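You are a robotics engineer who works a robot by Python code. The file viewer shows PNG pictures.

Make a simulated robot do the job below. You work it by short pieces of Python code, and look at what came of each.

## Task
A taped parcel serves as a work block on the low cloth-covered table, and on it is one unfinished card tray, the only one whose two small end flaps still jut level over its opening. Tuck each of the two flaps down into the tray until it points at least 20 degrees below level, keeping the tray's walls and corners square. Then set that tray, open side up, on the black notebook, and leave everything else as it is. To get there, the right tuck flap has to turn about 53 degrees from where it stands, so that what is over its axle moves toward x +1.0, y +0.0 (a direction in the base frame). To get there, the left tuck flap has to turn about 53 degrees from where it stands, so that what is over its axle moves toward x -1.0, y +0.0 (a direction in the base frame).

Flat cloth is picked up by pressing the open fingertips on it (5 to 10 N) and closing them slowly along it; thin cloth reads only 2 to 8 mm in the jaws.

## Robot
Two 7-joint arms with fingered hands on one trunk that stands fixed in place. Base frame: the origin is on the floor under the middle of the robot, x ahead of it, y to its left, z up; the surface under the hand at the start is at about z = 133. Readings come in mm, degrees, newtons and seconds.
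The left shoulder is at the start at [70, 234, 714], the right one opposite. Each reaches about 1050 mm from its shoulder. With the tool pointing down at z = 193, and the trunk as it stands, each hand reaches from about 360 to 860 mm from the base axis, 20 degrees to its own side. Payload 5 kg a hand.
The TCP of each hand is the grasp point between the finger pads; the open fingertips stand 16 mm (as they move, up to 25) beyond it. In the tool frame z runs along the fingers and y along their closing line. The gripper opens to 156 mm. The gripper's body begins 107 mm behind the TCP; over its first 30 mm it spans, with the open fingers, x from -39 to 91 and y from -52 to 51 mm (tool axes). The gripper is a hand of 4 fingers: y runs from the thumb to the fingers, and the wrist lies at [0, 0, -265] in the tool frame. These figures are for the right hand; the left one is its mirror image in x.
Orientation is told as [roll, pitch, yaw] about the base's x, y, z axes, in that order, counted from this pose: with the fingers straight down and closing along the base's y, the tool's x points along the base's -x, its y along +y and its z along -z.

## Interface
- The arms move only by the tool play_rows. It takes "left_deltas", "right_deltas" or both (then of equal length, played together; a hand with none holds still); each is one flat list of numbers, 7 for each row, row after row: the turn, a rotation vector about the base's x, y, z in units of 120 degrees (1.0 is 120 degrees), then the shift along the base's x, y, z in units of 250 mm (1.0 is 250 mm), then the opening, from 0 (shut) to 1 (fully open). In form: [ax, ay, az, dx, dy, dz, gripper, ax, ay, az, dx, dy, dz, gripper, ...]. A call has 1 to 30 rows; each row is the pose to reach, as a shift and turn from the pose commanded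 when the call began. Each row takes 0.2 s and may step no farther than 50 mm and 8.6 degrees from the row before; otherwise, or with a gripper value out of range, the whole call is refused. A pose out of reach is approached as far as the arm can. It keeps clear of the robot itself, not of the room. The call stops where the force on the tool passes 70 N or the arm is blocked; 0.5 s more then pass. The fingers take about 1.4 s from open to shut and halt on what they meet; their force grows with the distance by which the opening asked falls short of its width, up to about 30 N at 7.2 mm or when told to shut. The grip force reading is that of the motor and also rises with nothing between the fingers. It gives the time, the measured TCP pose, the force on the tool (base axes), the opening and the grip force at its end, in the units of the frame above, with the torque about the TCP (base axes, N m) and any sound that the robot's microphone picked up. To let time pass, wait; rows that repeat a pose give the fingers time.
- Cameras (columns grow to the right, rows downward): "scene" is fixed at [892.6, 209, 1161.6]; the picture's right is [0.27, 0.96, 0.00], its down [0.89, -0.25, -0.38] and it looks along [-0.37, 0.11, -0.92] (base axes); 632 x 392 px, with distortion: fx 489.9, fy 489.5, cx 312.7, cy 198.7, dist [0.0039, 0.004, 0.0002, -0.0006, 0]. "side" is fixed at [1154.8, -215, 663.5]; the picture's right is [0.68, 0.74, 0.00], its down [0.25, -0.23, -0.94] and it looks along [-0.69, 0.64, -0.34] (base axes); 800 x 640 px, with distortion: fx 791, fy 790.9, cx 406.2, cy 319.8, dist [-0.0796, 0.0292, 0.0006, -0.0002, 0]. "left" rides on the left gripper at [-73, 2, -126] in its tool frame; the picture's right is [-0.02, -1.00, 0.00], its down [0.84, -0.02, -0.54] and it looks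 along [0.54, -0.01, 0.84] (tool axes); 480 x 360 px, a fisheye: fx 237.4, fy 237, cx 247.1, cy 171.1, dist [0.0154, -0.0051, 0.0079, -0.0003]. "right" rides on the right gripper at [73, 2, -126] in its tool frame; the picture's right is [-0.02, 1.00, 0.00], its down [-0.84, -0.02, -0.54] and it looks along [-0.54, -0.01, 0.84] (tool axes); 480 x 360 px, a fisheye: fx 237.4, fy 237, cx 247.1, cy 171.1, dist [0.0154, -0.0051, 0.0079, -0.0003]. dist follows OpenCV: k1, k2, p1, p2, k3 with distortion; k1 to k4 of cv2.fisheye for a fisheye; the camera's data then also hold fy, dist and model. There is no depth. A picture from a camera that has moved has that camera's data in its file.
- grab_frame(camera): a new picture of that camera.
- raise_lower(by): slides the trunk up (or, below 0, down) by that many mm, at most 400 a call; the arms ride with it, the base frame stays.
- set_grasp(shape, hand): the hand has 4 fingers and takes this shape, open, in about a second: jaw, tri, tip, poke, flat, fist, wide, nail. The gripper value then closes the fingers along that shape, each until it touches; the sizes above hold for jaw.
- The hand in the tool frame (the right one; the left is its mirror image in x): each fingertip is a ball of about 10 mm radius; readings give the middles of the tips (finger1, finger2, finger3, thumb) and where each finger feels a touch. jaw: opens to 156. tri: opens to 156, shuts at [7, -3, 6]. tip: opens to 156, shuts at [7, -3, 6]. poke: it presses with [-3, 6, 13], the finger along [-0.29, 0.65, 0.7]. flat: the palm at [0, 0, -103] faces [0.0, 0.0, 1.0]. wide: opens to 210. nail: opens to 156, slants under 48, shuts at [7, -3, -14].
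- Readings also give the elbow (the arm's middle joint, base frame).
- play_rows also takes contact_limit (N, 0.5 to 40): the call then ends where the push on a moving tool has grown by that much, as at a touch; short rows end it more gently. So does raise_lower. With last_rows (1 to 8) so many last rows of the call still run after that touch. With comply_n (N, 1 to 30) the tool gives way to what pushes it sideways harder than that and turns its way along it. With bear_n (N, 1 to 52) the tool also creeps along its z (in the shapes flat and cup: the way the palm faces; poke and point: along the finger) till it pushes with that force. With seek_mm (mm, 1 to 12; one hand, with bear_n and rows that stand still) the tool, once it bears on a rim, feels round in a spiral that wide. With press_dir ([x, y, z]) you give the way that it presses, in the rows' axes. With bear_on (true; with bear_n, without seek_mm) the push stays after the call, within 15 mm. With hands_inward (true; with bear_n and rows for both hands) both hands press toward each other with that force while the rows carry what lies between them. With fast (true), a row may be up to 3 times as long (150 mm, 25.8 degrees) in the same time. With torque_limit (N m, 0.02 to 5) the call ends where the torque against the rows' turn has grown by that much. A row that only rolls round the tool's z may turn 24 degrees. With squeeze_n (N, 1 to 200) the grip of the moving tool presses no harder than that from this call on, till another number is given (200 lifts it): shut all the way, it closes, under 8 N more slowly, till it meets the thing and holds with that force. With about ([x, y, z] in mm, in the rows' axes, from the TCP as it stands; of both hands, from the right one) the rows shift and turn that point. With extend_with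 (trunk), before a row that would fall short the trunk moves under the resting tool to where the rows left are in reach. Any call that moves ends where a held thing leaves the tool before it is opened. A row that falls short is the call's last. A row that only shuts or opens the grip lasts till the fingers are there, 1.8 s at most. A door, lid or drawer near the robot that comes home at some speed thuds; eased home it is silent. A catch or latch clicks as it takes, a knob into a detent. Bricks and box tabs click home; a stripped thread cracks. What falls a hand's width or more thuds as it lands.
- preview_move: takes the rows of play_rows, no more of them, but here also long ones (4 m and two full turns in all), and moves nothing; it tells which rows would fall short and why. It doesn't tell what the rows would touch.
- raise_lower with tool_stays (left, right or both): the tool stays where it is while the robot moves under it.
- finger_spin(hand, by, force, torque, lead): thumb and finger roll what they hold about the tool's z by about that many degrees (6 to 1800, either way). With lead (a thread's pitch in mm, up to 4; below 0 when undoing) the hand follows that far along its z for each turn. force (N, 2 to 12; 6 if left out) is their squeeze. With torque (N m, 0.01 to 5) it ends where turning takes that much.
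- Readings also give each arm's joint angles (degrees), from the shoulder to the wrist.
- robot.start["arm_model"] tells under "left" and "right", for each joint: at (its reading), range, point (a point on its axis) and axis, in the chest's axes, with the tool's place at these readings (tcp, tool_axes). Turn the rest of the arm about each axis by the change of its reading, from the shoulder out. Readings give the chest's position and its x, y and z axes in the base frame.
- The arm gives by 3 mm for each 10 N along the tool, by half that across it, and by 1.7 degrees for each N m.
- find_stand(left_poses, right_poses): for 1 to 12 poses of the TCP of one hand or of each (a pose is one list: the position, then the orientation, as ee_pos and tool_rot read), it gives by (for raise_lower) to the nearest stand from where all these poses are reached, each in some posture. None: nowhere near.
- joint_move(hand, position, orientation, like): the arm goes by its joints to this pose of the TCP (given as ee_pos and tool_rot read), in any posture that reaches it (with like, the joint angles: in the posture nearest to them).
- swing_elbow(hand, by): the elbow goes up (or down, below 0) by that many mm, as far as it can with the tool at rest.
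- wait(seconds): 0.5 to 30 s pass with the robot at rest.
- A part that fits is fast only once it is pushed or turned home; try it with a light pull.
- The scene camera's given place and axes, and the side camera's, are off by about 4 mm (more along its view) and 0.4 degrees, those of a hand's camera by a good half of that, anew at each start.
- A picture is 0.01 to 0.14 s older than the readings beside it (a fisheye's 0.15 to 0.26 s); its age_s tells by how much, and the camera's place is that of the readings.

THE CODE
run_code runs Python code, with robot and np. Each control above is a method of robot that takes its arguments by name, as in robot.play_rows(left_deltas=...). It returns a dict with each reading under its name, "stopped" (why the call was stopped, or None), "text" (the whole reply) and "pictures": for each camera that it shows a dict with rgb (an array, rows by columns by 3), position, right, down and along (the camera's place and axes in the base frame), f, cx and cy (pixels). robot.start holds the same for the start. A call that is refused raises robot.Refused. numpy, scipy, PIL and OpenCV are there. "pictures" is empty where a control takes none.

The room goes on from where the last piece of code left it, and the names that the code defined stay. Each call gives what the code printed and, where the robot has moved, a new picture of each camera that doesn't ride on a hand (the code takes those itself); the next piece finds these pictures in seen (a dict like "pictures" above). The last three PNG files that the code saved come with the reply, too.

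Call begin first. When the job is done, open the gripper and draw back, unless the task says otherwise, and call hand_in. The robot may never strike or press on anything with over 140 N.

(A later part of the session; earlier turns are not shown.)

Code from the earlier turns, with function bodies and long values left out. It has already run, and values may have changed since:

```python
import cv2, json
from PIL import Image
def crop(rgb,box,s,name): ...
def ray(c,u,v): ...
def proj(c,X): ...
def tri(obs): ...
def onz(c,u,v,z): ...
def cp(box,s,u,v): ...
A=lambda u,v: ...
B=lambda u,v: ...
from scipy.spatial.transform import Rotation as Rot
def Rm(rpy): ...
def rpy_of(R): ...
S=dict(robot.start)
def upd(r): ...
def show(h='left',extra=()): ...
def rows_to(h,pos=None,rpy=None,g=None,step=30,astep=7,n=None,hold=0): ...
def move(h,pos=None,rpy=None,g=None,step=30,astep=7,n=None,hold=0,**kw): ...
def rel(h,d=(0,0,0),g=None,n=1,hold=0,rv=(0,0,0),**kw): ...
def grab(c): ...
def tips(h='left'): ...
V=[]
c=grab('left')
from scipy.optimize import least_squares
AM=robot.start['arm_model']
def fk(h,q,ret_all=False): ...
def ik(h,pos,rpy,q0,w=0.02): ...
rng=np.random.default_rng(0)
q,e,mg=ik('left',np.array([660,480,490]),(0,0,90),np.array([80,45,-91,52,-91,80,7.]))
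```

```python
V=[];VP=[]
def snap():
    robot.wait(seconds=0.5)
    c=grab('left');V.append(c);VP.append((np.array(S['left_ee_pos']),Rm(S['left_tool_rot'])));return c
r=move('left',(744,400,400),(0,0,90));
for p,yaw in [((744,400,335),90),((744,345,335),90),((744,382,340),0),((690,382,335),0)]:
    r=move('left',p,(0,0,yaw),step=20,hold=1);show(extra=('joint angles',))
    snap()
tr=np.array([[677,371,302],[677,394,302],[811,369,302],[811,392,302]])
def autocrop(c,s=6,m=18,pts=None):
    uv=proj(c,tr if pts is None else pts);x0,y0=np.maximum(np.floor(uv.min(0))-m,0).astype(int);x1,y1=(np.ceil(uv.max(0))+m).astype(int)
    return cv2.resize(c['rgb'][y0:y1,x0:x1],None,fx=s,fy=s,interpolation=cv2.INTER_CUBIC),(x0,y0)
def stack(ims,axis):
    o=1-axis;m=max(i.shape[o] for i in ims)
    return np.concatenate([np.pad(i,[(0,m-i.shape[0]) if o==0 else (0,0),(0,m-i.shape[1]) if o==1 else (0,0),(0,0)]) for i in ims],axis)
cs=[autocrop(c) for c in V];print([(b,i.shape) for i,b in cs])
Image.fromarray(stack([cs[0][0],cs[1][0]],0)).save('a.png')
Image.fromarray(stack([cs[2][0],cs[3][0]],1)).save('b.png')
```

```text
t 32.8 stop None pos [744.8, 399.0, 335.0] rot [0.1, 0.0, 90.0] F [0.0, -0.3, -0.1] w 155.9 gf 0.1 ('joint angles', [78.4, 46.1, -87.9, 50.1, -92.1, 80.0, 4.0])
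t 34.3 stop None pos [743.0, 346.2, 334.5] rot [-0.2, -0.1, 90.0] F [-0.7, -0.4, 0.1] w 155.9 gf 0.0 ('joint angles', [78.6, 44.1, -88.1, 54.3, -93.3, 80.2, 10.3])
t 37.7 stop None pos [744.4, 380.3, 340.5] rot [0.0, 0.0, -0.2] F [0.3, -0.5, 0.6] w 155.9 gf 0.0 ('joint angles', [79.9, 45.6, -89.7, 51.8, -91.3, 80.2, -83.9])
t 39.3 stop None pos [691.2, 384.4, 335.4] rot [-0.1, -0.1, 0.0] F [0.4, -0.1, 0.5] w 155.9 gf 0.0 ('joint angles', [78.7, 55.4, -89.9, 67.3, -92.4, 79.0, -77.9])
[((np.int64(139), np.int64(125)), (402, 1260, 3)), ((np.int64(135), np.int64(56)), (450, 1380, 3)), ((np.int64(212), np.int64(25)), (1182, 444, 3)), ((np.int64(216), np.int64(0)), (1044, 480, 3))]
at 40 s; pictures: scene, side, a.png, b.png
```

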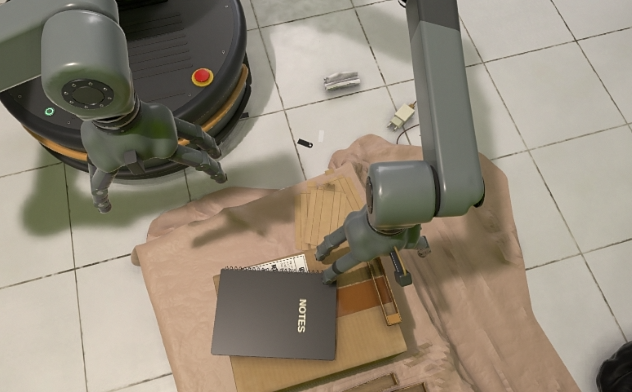

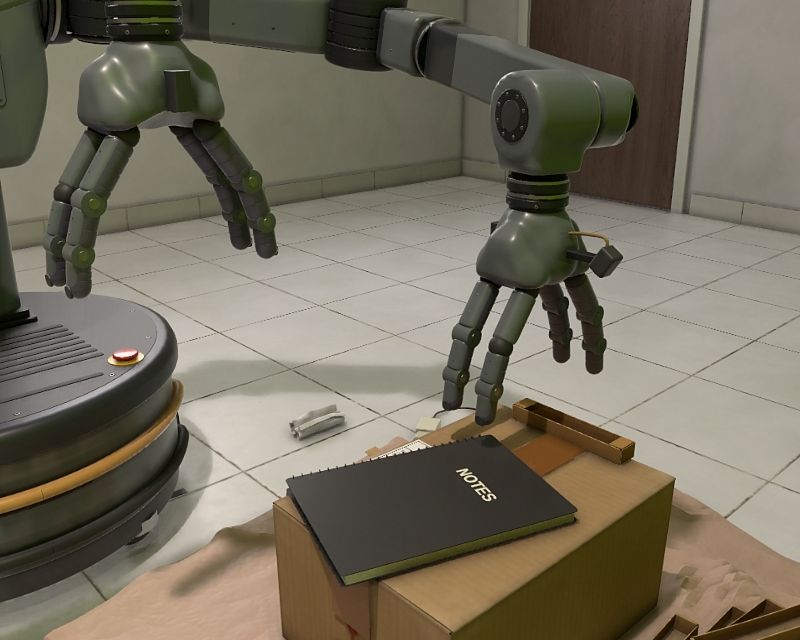

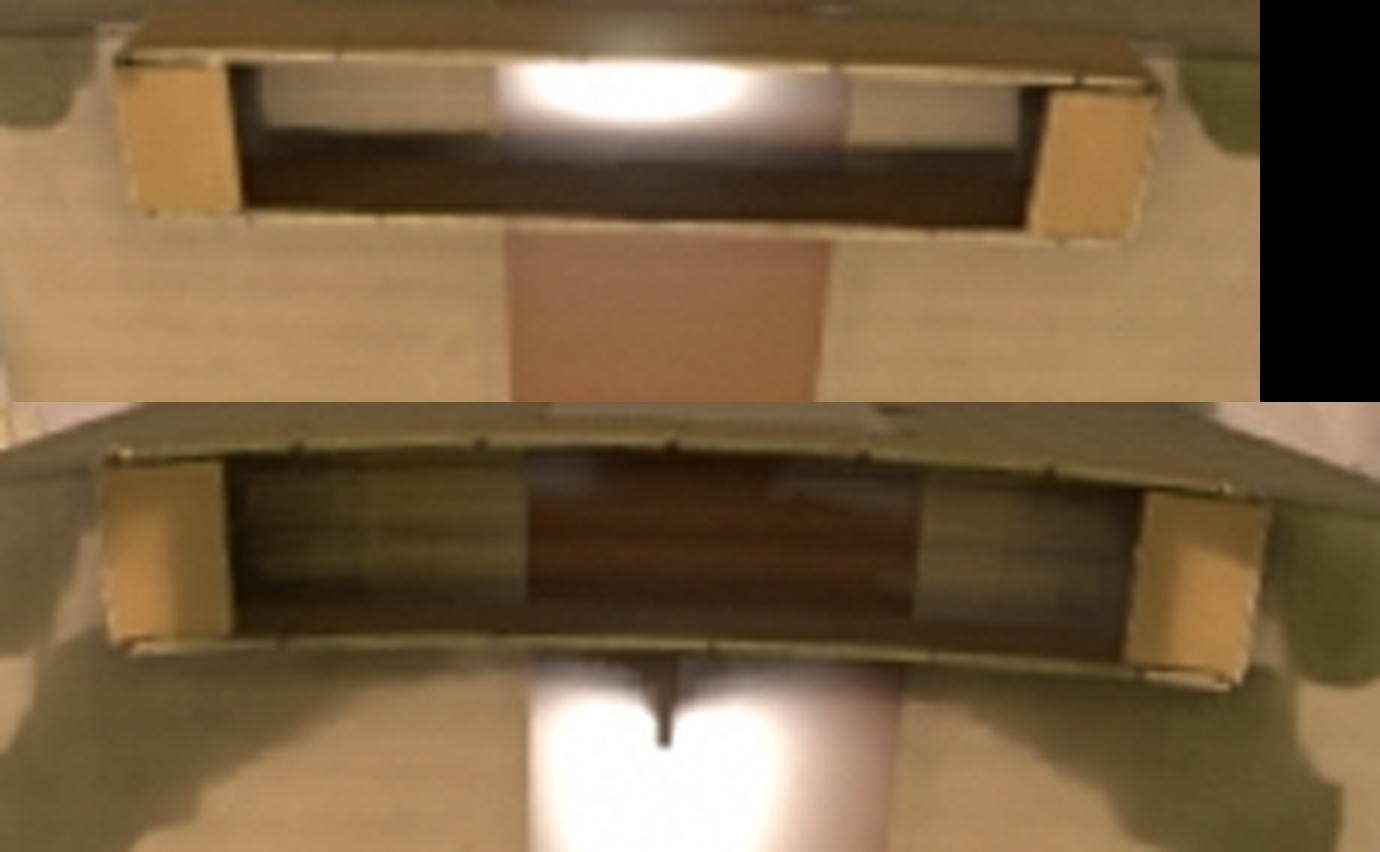

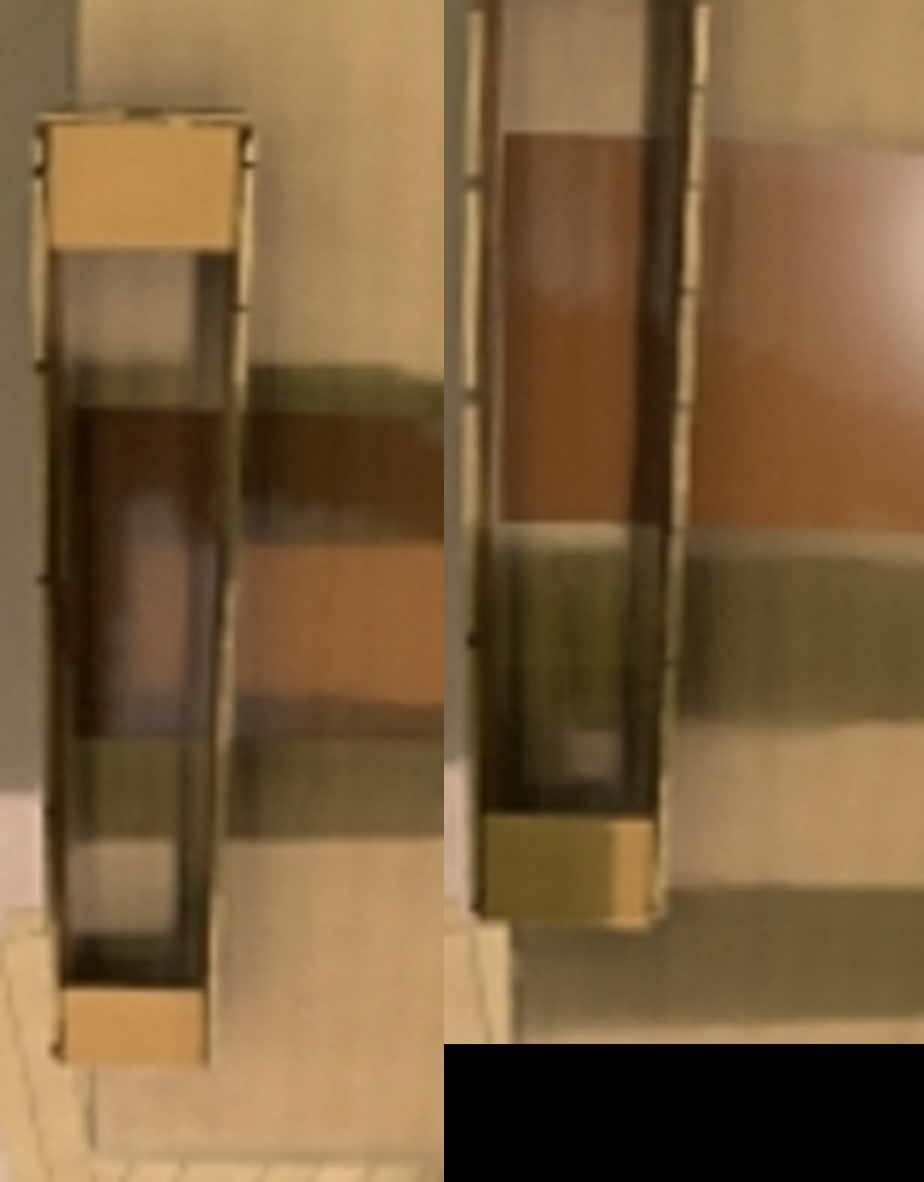

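```python
org=[(139,125),(135,56),(212,25),(216,0)]
ob={'nf+':{0:(228,68),1:(222,60),2:(64,988),3:(42,815)},'nf-':{0:(241,210),1:(234,233),2:(202,991),3:(210,819)},
'nh+':{0:(121,68),1:(104,66),2:(66,1062),3:(43,914)},'nh-':{0:(135,208),1:(115,237),2:(201,1064),3:(207,918)},
'ff+':{0:(1045,91),1:(1145,93),2:(51,249)},'ff-':{0:(1028,231),1:(1126,265),2:(236,251)},
'fh+':{0:(1152,97),1:(1263,106),2:(48,125)},'fh-':{0:(1132,235),1:(1240,274),2:(239,126)}}
names=list(ob);X0=[]
for n in names:
    X,e=tri([(V[i],)+cp(org[i],6,*uv) for i,uv in ob[n].items()]);print(n,X,e);X0.append(X)
def corr(c,d):
    c=dict(c);R=np.array([c['right'],c['down'],c['along']]).T
    c['position']=np.array(c['position'])+R@d[:3]
    R2=R@Rot.from_rotvec(d[3:6],degrees=True).as_matrix()
    c['right'],c['down'],c['along']=R2.T
    return c
def res(p):
    d=p[:6];X=p[6:].reshape(-1,3);o=[]
    for k,n in enumerate(names):
        for i,uv in ob[n].items(): o+=list((proj(corr(V[i],d),X[k])[0]-cp(org[i],6,*uv))/0.4)
    return np.r_[o,d[:3]/2,d[3:]/0.25]
s=least_squares(res,np.r_[np.zeros(6),np.ravel(X0)]);D=s.x[:6];print(D.round(2),np.sqrt(np.mean(s.fun**2)))
for n,X in zip(names,s.x[6:].reshape(-1,3)):print(n,X.round(1))
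print('parcel edge',onz(corr(V[2],D),*cp(org[2],6,78,20),284),onz(corr(V[2],D),*cp(org[2],6,95,1140),284))
print('outer w',onz(corr(V[2],D),*cp(org[2],6,32,240),302),onz(corr(V[2],D),*cp(org[2],6,253,240),302))
print('inner w',onz(corr(V[2],D),*cp(org[2],6,47,270),302),onz(corr(V[2],D),*cp(org[2],6,238,270),302))
```

```text
nf+ [693.3 401.  304.1] [0.5, 2.2, 0.7, 1.5]
nf- [693.  380.9 304.1] [0.2, 2.2, 1.0, 1.5]
nh+ [679.3 401.3 304. ] [0.3, 2.2, 0.7, 1.6]
nh- [678.2 380.8 303. ] [0.5, 2.3, 1.1, 1.8]
ff+ [795.  399.  301.9] [0.3, 1.5, 1.4]
ff- [795.3 378.6 302.5] [0.8, 1.7, 1.1]
fh+ [809.3 399.3 302.6] [0.3, 1.4, 1.4]
fh- [809.7 378.8 303.1] [0.9, 1.6, 0.9]
[ 1.72 -0.91 -1.02 -0.13 -0.34  1.39] 1.213215239437713
nf+ [693.4 401.4 300.9]
nf- [692.6 380.9 301. ]
nh+ [679.1 402.1 300.7]
nh- [677.4 381.1 299.7]
ff+ [797.  397.7 301.3]
ff- [796.8 377.1 302.1]
fh+ [811.4 397.6 302.1]
fh- [811.2 377.  302.9]
parcel edge [823.5 395.6 284. ] [646.  400.1 284. ]
outer w [798.1 399.9 302. ] [797.8 375.2 302. ]
inner w [794.6 398.3 302. ] [794.3 376.9 302. ]
at 40 s; pictures: none, as the robot has not moved
```

```python
for i in range(4):
    print(i,np.round(V[i]['position'],1),VP[i][0],np.round(V[i]['right'],4),np.round(V[i]['along'],4))
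    for n in names:
        if i in ob[n]: print('   ',n,onz(V[i],*cp(org[i],6,*ob[n][i]),302))
# fingertips in the hand camera and the fixed cameras
ims=[]
for c,s_,box in [(V[3],3,(0,0,480,360)),(seen['side'],6,(420,320,640,440)),(seen['scene'],8,(300,220,450,300))]:
    im=cv2.resize(c['rgb'][box[1]:box[3],box[0]:box[2]],None,fx=s_,fy=s_,interpolation=cv2.INTER_CUBIC)
    for T in tips():
        uv=proj(c,T)[0];rr=10/np.linalg.norm(T-c['position'])*c['f']*s_
        cv2.circle(im,tuple(int(x) for x in (uv-box[:2]+.5)*s_),int(rr),(255,0,0),1)
    ims.append(im)
for im,n in zip(ims,'abc'):Image.fromarray(im).save(n+'.png')
```

```text
0 [744.  472.5 459.9] [744.8 399.  335. ] [0.9997 0.0223 0.0017] [ 0.0136 -0.5453 -0.8381]
    nf+ [693.2 400.1 302. ]
    nf- [692.4 379.5 302. ]
    nh+ [678.8 400.2 302. ]
    nh- [677.4 379.6 302. ]
    ff+ [795.3 399.  302. ]
    ff- [796.3 378.4 302. ]
    fh+ [809.8 398.9 302. ]
    fh- [811.1 378.2 302. ]
1 [740.6 419.7 460.2] [743.  346.2 334.5] [9.997e-01 2.180e-02 9.000e-04] [ 0.0126 -0.5474 -0.8368]
    nf+ [690.8 399.3 302. ]
    nf- [690.6 378.8 302. ]
    nh+ [676.6 399.7 302. ]
    nh- [675.6 379.1 302. ]
    ff+ [793.9 397.9 302. ]
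    ff- [794.4 377.2 302. ]
    fh+ [808.5 398.1 302. ]
    fh- [809.  377.4 302. ]
2 [818.1 382.7 464.8] [744.4 380.3 340.5] [ 0.0245 -0.9997  0.    ] [-0.5462 -0.0134 -0.8375]
    nf+ [692.6 401.2 302. ]
    nf- [692.6 381.2 302. ]
    nh+ [678.5 401.4 302. ]
    nh- [678.7 381.1 302. ]
    ff+ [795.6 400.3 302. ]
    ff- [795.6 379.6 302. ]
    fh+ [809.9 400.5 302. ]
    fh- [809.9 379.7 302. ]
3 [764.9 386.5 459.9] [691.2 384.4 335.4] [ 2.370e-02 -9.997e-01  4.000e-04] [-0.545  -0.0133 -0.8384]
    nf+ [692.9 402.6 302. ]
    nf- [692.8 382.2 302. ]
    nh+ [679.2 402.8 302. ]
    nh- [679.  382.1 302. ]
at 40 s; pictures: a.png, b.png, c.png
```

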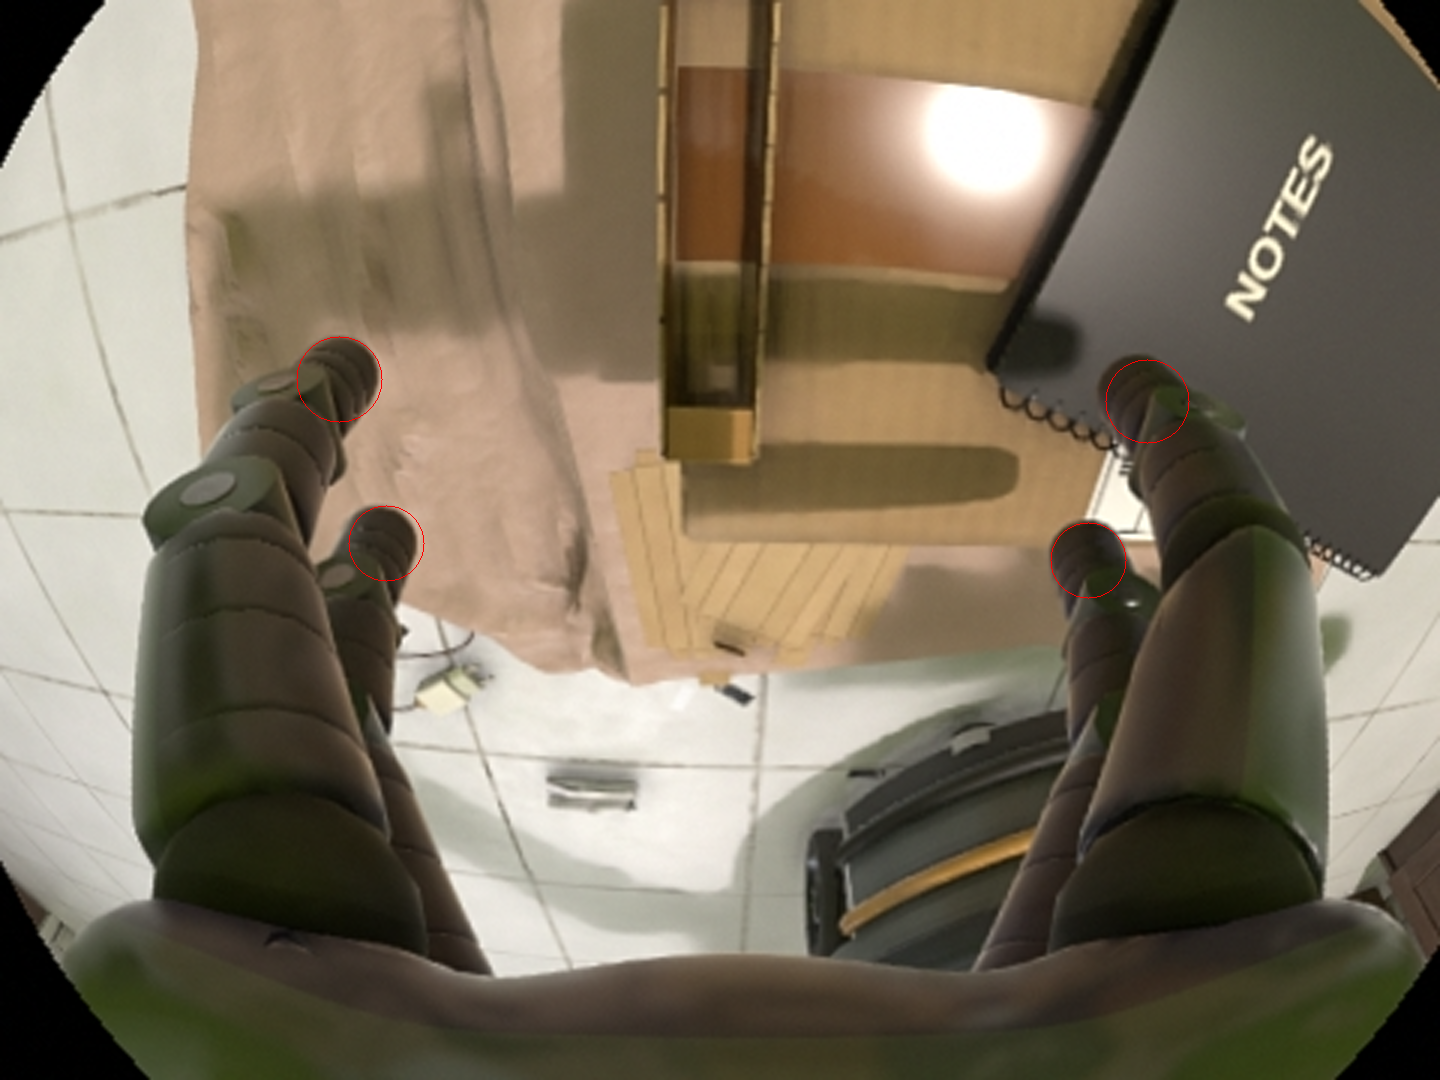

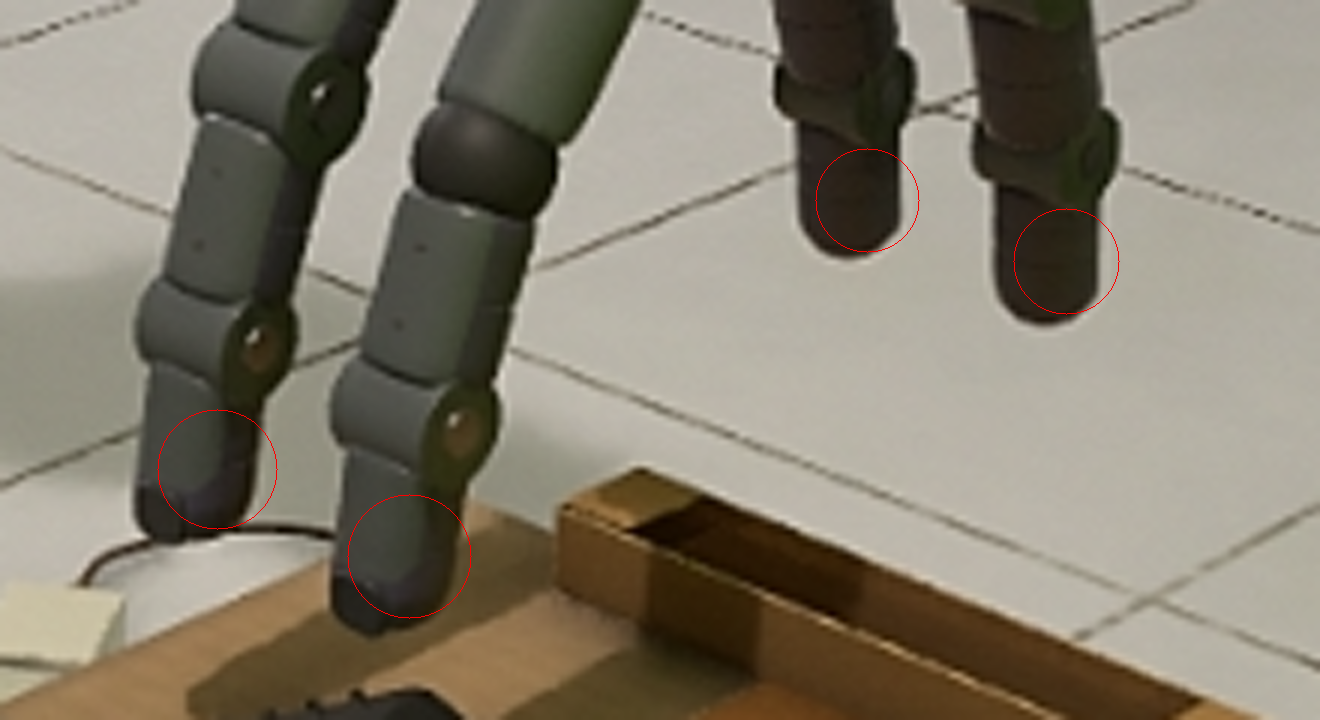

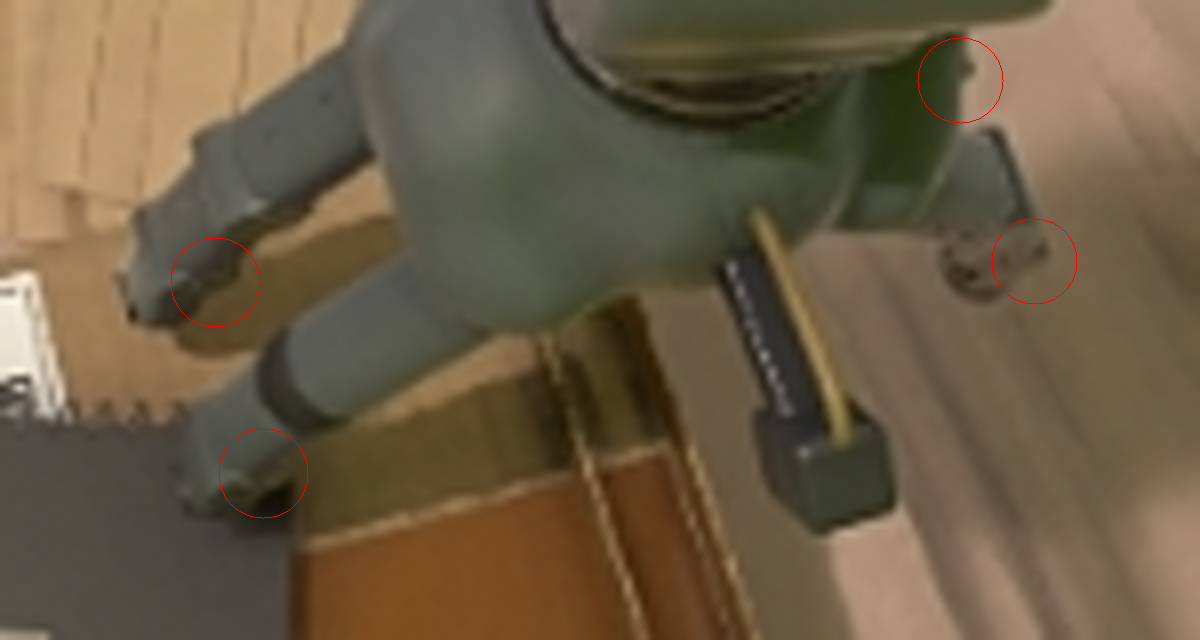

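```python
def settle(t=0.5):
    return upd(robot.wait(seconds=t))
def goto(p,rpy,g=None,step=20,tol=0.5,it=2):
    move('left',p,rpy,g=g,step=step,hold=1)
    for k in range(it):
        if np.linalg.norm(np.array(S['left_ee_pos'])-p)<tol: break
        move('left',p,rpy,hold=1)
def avg_tips(n=5):
    a=[]
    for k in range(n): settle();a.append(S['left_fingertips'])
    return np.mean(a,0)
goto((744,390,325),(0,0,-0.6),g=46/156);show()
T=avg_tips();print(T.round(1));show()
c=grab('left')
def overlay(c,box,s_,balls=(),pts=()):
    im=cv2.resize(c['rgb'][box[1]:box[3],box[0]:box[2]],None,fx=s_,fy=s_,interpolation=cv2.INTER_CUBIC)
    for T in balls:
        uv=proj(c,T)[0];rr=10/np.linalg.norm(T-c['position'])*c['f']*s_
        cv2.circle(im,tuple(int(x) for x in (uv-box[:2]+.5)*s_),int(rr),(255,0,0),1)
    for T in pts:
        uv=proj(c,T)[0];cv2.circle(im,tuple(int(x) for x in (uv-box[:2]+.5)*s_),3,(0,255,255),-1)
    return im
W=lambda T:np.array(S['left_ee_pos'])+np.array(T)@Rm(S['left_tool_rot']).T
Image.fromarray(overlay(c,(160,20,340,230),6,W(T))).save('a.png')
Image.fromarray(overlay(grab('side'),(490,350,660,480),7)).save('b.png')
```

```text
t 42.6 stop None pos [744.3, 390.7, 324.4] rot [0.0, 0.1, -0.9] F [-0.7, 0.6, -0.3] w 46.0 gf 0.1
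[[-22.6  32.    5.7]
 [ 22.2  31.4   5.6]
 [ 22.1 -32.7   6.1]
 [-22.  -32.9   7.1]]
t 45.2 stop None pos [744.3, 390.8, 324.4] rot [0.0, 0.1, -0.9] F [0.3, 0.3, 0.2] w 46.0 gf 0.0
at 45 s; pictures: scene, side, a.png, b.png
```

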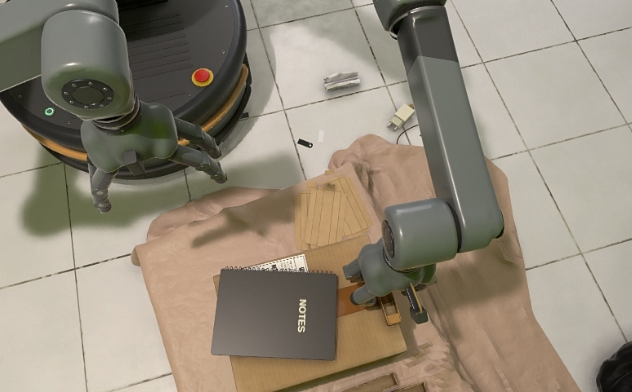

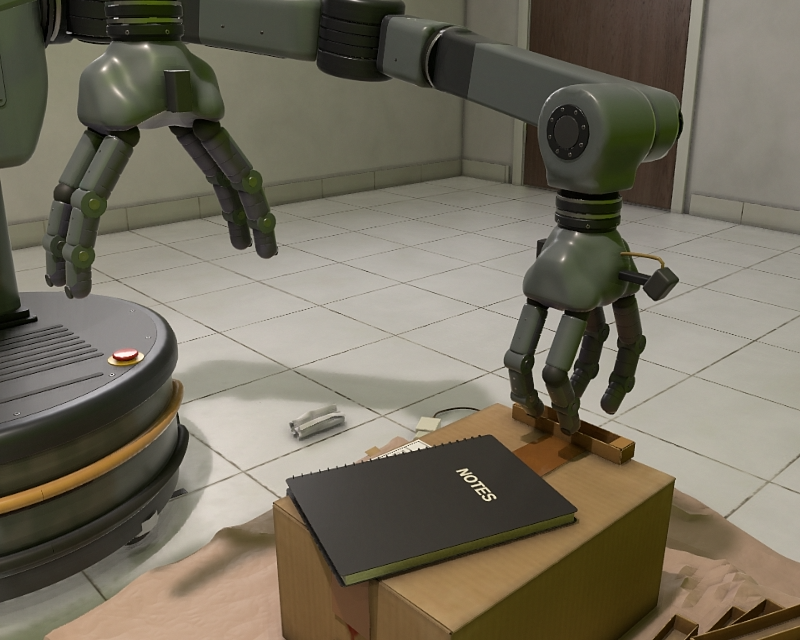

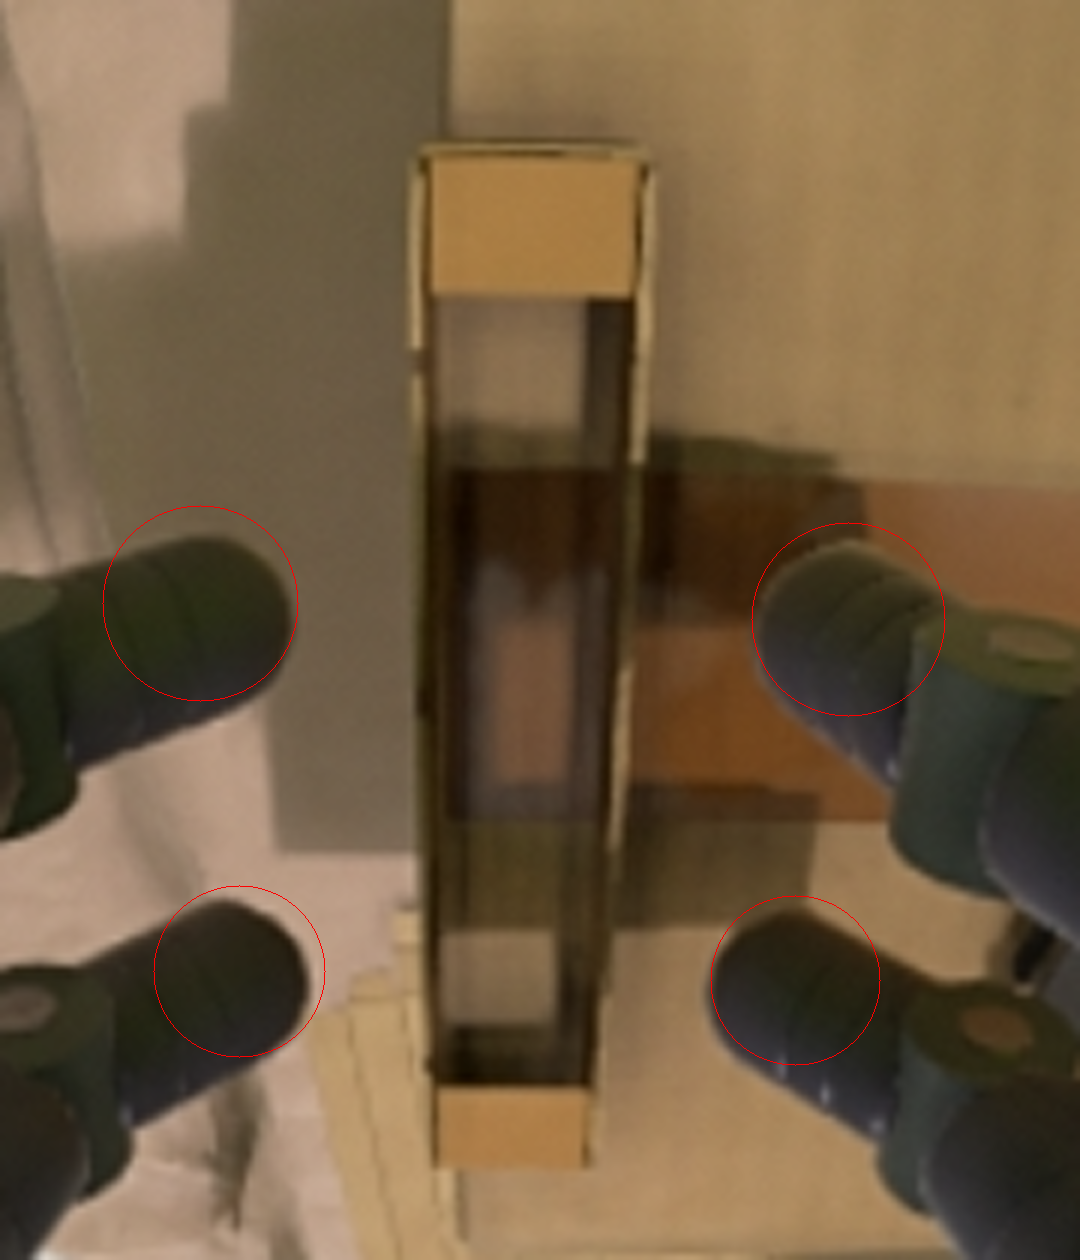

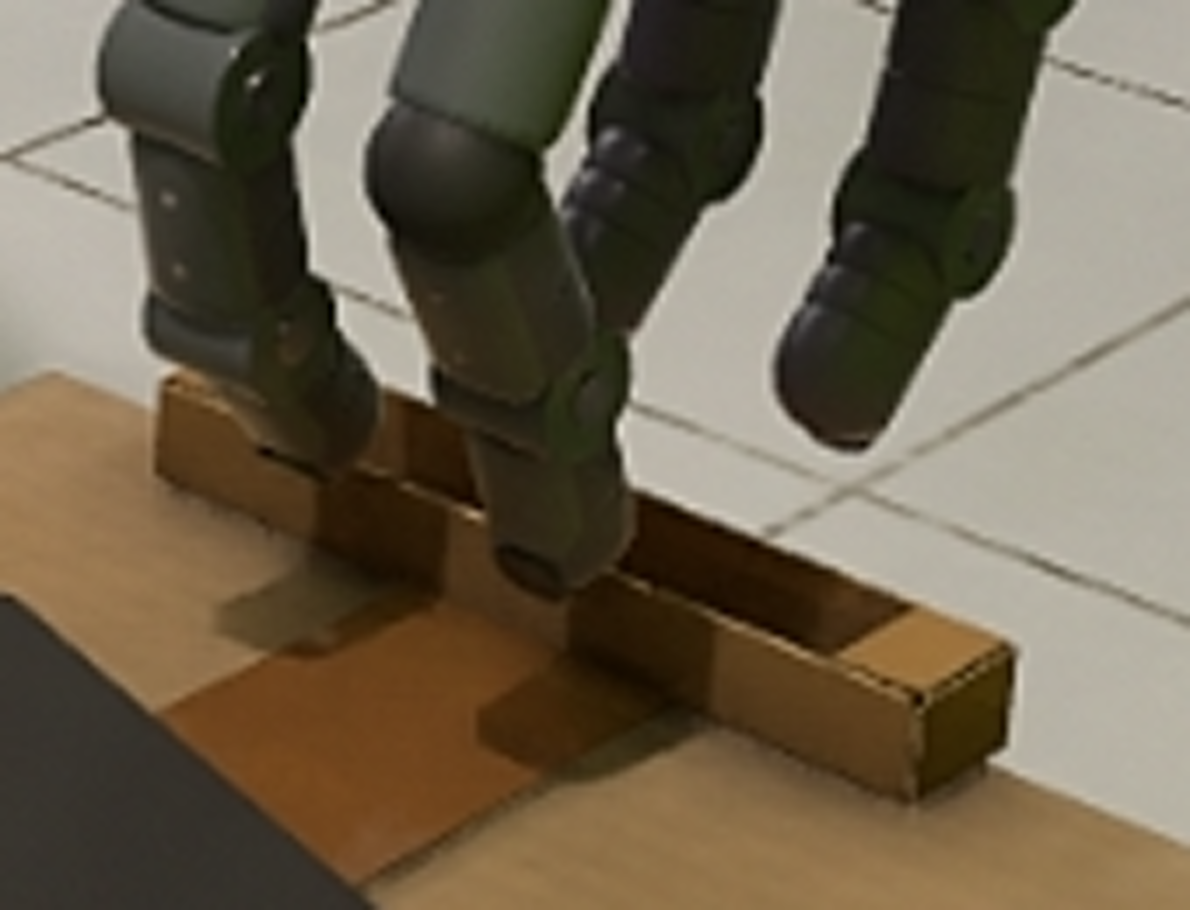

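```python
rel('left',(0,0,-14),n=2,hold=1);show()
r=rel('left',(0,0,-14),n=14,contact_limit=2.0);print(r['text'])
```

```text
t 46.0 stop None pos [744.2, 389.9, 311.2] rot [0.0, 0.1, -0.9] F [0.2, -0.2, -0.5] w 46.0 gf 0.0
clock: 49.0
left_ee_pos: [746.0, 391.0, 300.8]
left_tool_rot: [-0.1, 0.1, -0.9]
left_ft_force: [-0.2, 0.5, 1.1]
left_torque: [-0.03, 0.05, 0.01]
left_grip_width: 46.0
left_gripper_force: 0.2
left_shape: jaw
left_fingertips: [[-22.6, 32.0, 5.7], [22.2, 31.4, 5.6], [22.1, -32.7, 6.1], [-22.0, -32.9, 7.1]]
left_touch: [-, -, [21.3, -31.2, 17.8], -]
left_joint angles: [76.3, 44.1, -89.1, 48.1, -91.5, 77.2, -86.8]
left_elbow: [337.7, 451.6, 660.2]
right_ee_pos: [528.1, 79.2, 487.4]
right_tool_rot: [0.0, 0.0, -0.1]
right_ft_force: [0.2, 0.0, -0.3]
right_torque: [0.0, 0.01, 0.0]
right_grip_width: 156.0
right_gripper_force: 0.0
right_shape: jaw
right_fingertips: [[21.5, 87.1, 5.9], [-22.0, 87.1, 5.6], [-21.6, -86.7, 6.4], [21.5, -86.8, 6.1]]
right_joint angles: [72.3, 18.7, -70.8, 109.3, 78.0, -107.7, -4.1]
right_elbow: [399.3, -320.0, 632.1]
left joints allow a turn about the tool's z of: [80.0, -250.0]
trunk travel left (down, up): [-111.0, 829.0]
chest position: [-0.5, 0.2, 724.9]
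chest axes: [[1.0, 0.0, 0.0], [0.0, 1.0, -0.0001], [0.0, 0.0001, 1.0]]
stopped in row 13 (left hand): the force on the tool changed by as much as was asked; the commanded pose now lies on the row's line, as far along as the tool got
at 49 s; pictures: scene, side
```

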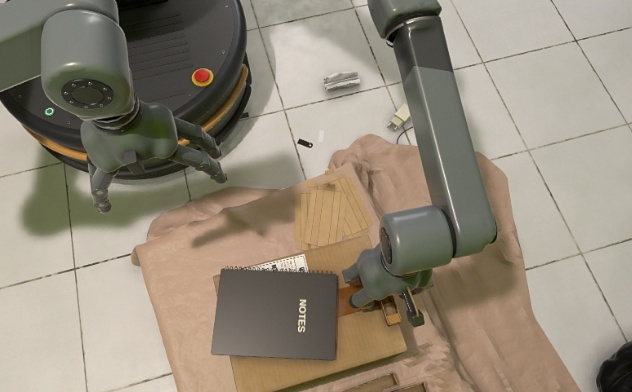

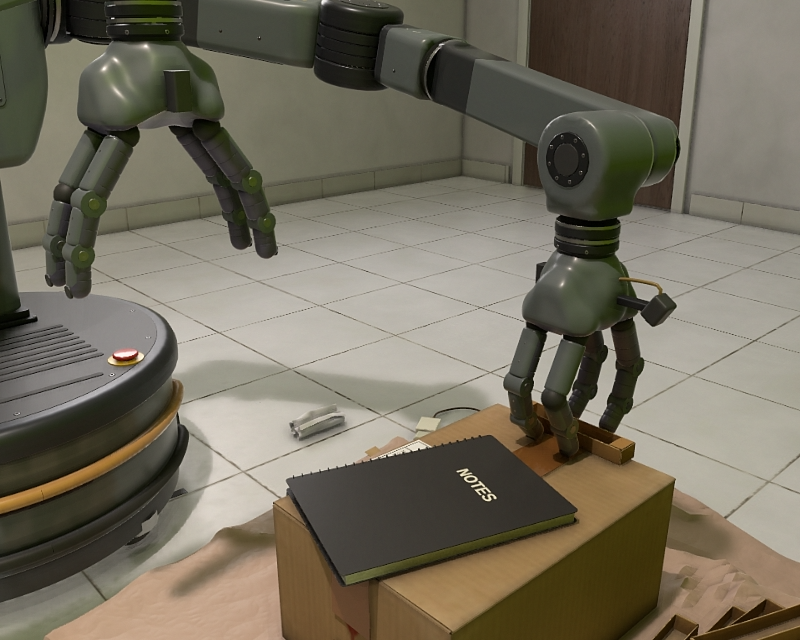

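```python
rel('left',(0,0,2.5),n=1,hold=1);show()
rel('left',g=30/156,hold=2,squeeze_n=1.5);show(extra=('fingertips','touch'))
settle();c=grab('left')
Image.fromarray(overlay(c,(160,20,340,240),6,tips())).save('a.png')
Image.fromarray(overlay(grab('side'),(490,370,660,480),7)).save('b.png')
```

```text
t 49.7 stop None pos [745.1, 389.8, 301.6] rot [0.0, 0.1, -0.9] F [-0.8, 0.1, 0.7] w 46.4 gf 0.0
t 51.1 stop None pos [745.2, 390.0, 301.8] rot [0.0, 0.1, -0.9] F [0.0, -0.5, -1.1] w 30.5 gf 0.1 ('fingertips', [[-22.5, 24.0, 5.8], [21.5, 25.7, 5.7], [22.4, -25.0, 6.2], [-21.9, -24.7, 5.8]]) ('touch', [None, None, [21.3, -31.2, 17.8], None])
at 52 s; pictures: scene, side, a.png, b.png
```

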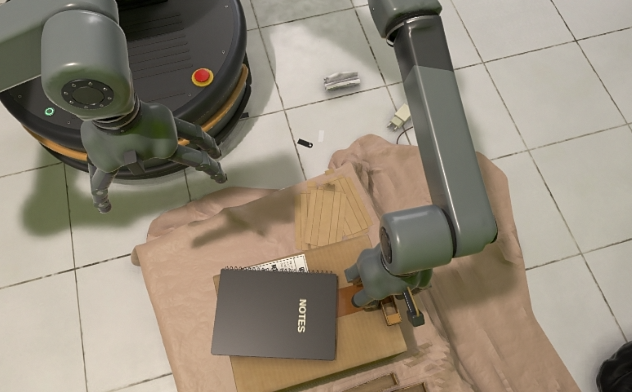

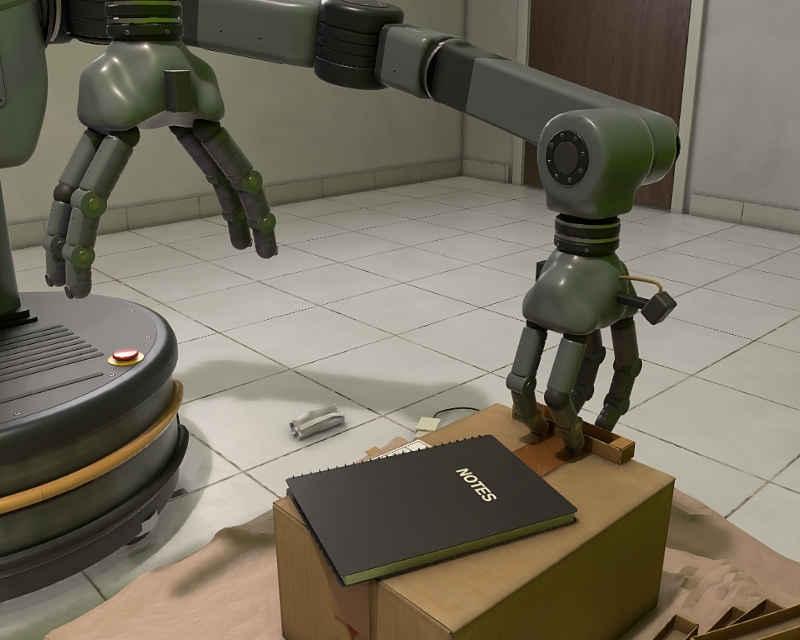

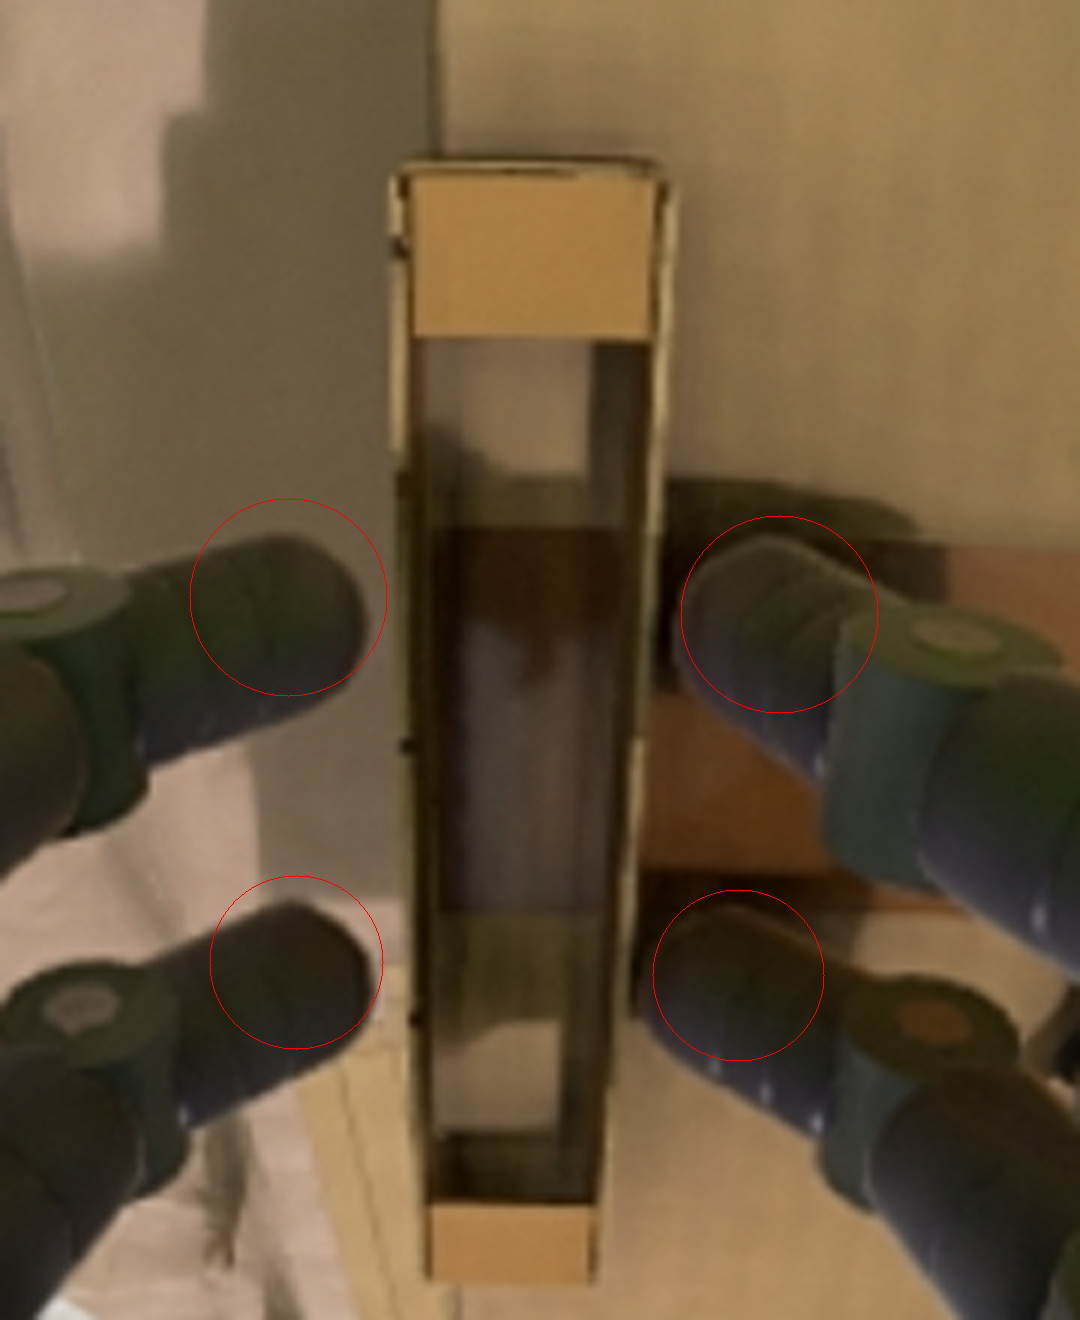

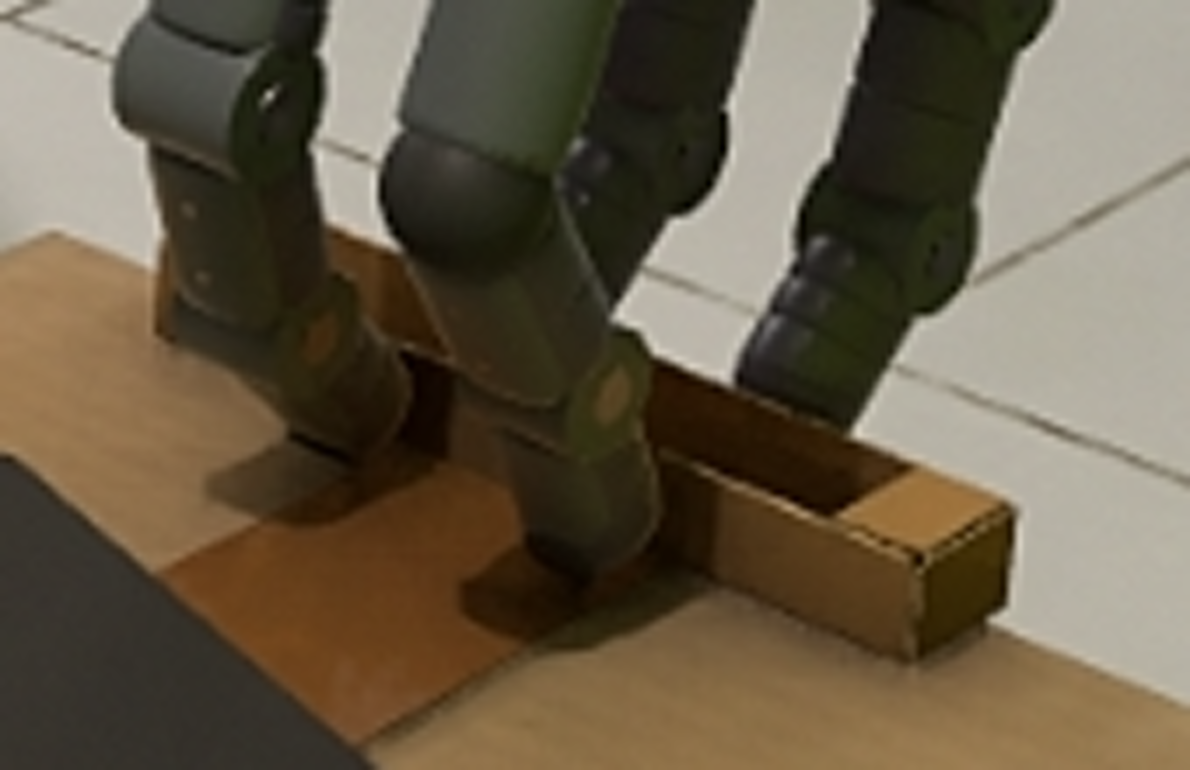

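```python
def upd(r):
    S.pop('left_touch',None);S.pop('left_mean force',None)
    for k,v in r.items():
        if k!='pictures': S[k]=v
    return r
r=rel('left',g=21/156,hold=3,squeeze_n=1.5);show(extra=('fingertips','touch'))
settle();show(extra=('fingertips','touch','mean force'));c=grab('left')
Image.fromarray(overlay(c,(160,20,340,240),6)).save('a.png')
Image.fromarray(overlay(grab('side'),(490,370,660,480),7)).save('b.png')
```

```text
t 53.0 stop None pos [745.2, 389.9, 301.7] rot [0.0, 0.1, -0.9] F [-0.2, -0.5, -0.4] w 21.2 gf 0.9 ('fingertips', [[-21.2, 18.7, 5.7], [21.2, 19.4, 6.3], [22.5, -19.7, 5.9], [-22.7, -18.1, 5.9]]) ('touch', [[-21.5, 10.4, 7.8], None, [22.0, -10.1, 7.4], [-21.8, -10.2, 7.6]])
t 53.5 stop None pos [745.2, 389.9, 301.7] rot [0.0, 0.1, -0.9] F [-0.1, -0.3, -0.7] w 21.5 gf 0.6 ('fingertips', [[-22.3, 18.6, 5.0], [22.1, 20.6, 6.8], [22.5, -19.7, 5.9], [-22.7, -18.1, 5.9]]) ('touch', [None, None, None, [-22.7, -9.8, 5.8]]) ('mean force', [0.12, 0.52, 0.01])
at 54 s; pictures: scene, side, a.png, b.png
```

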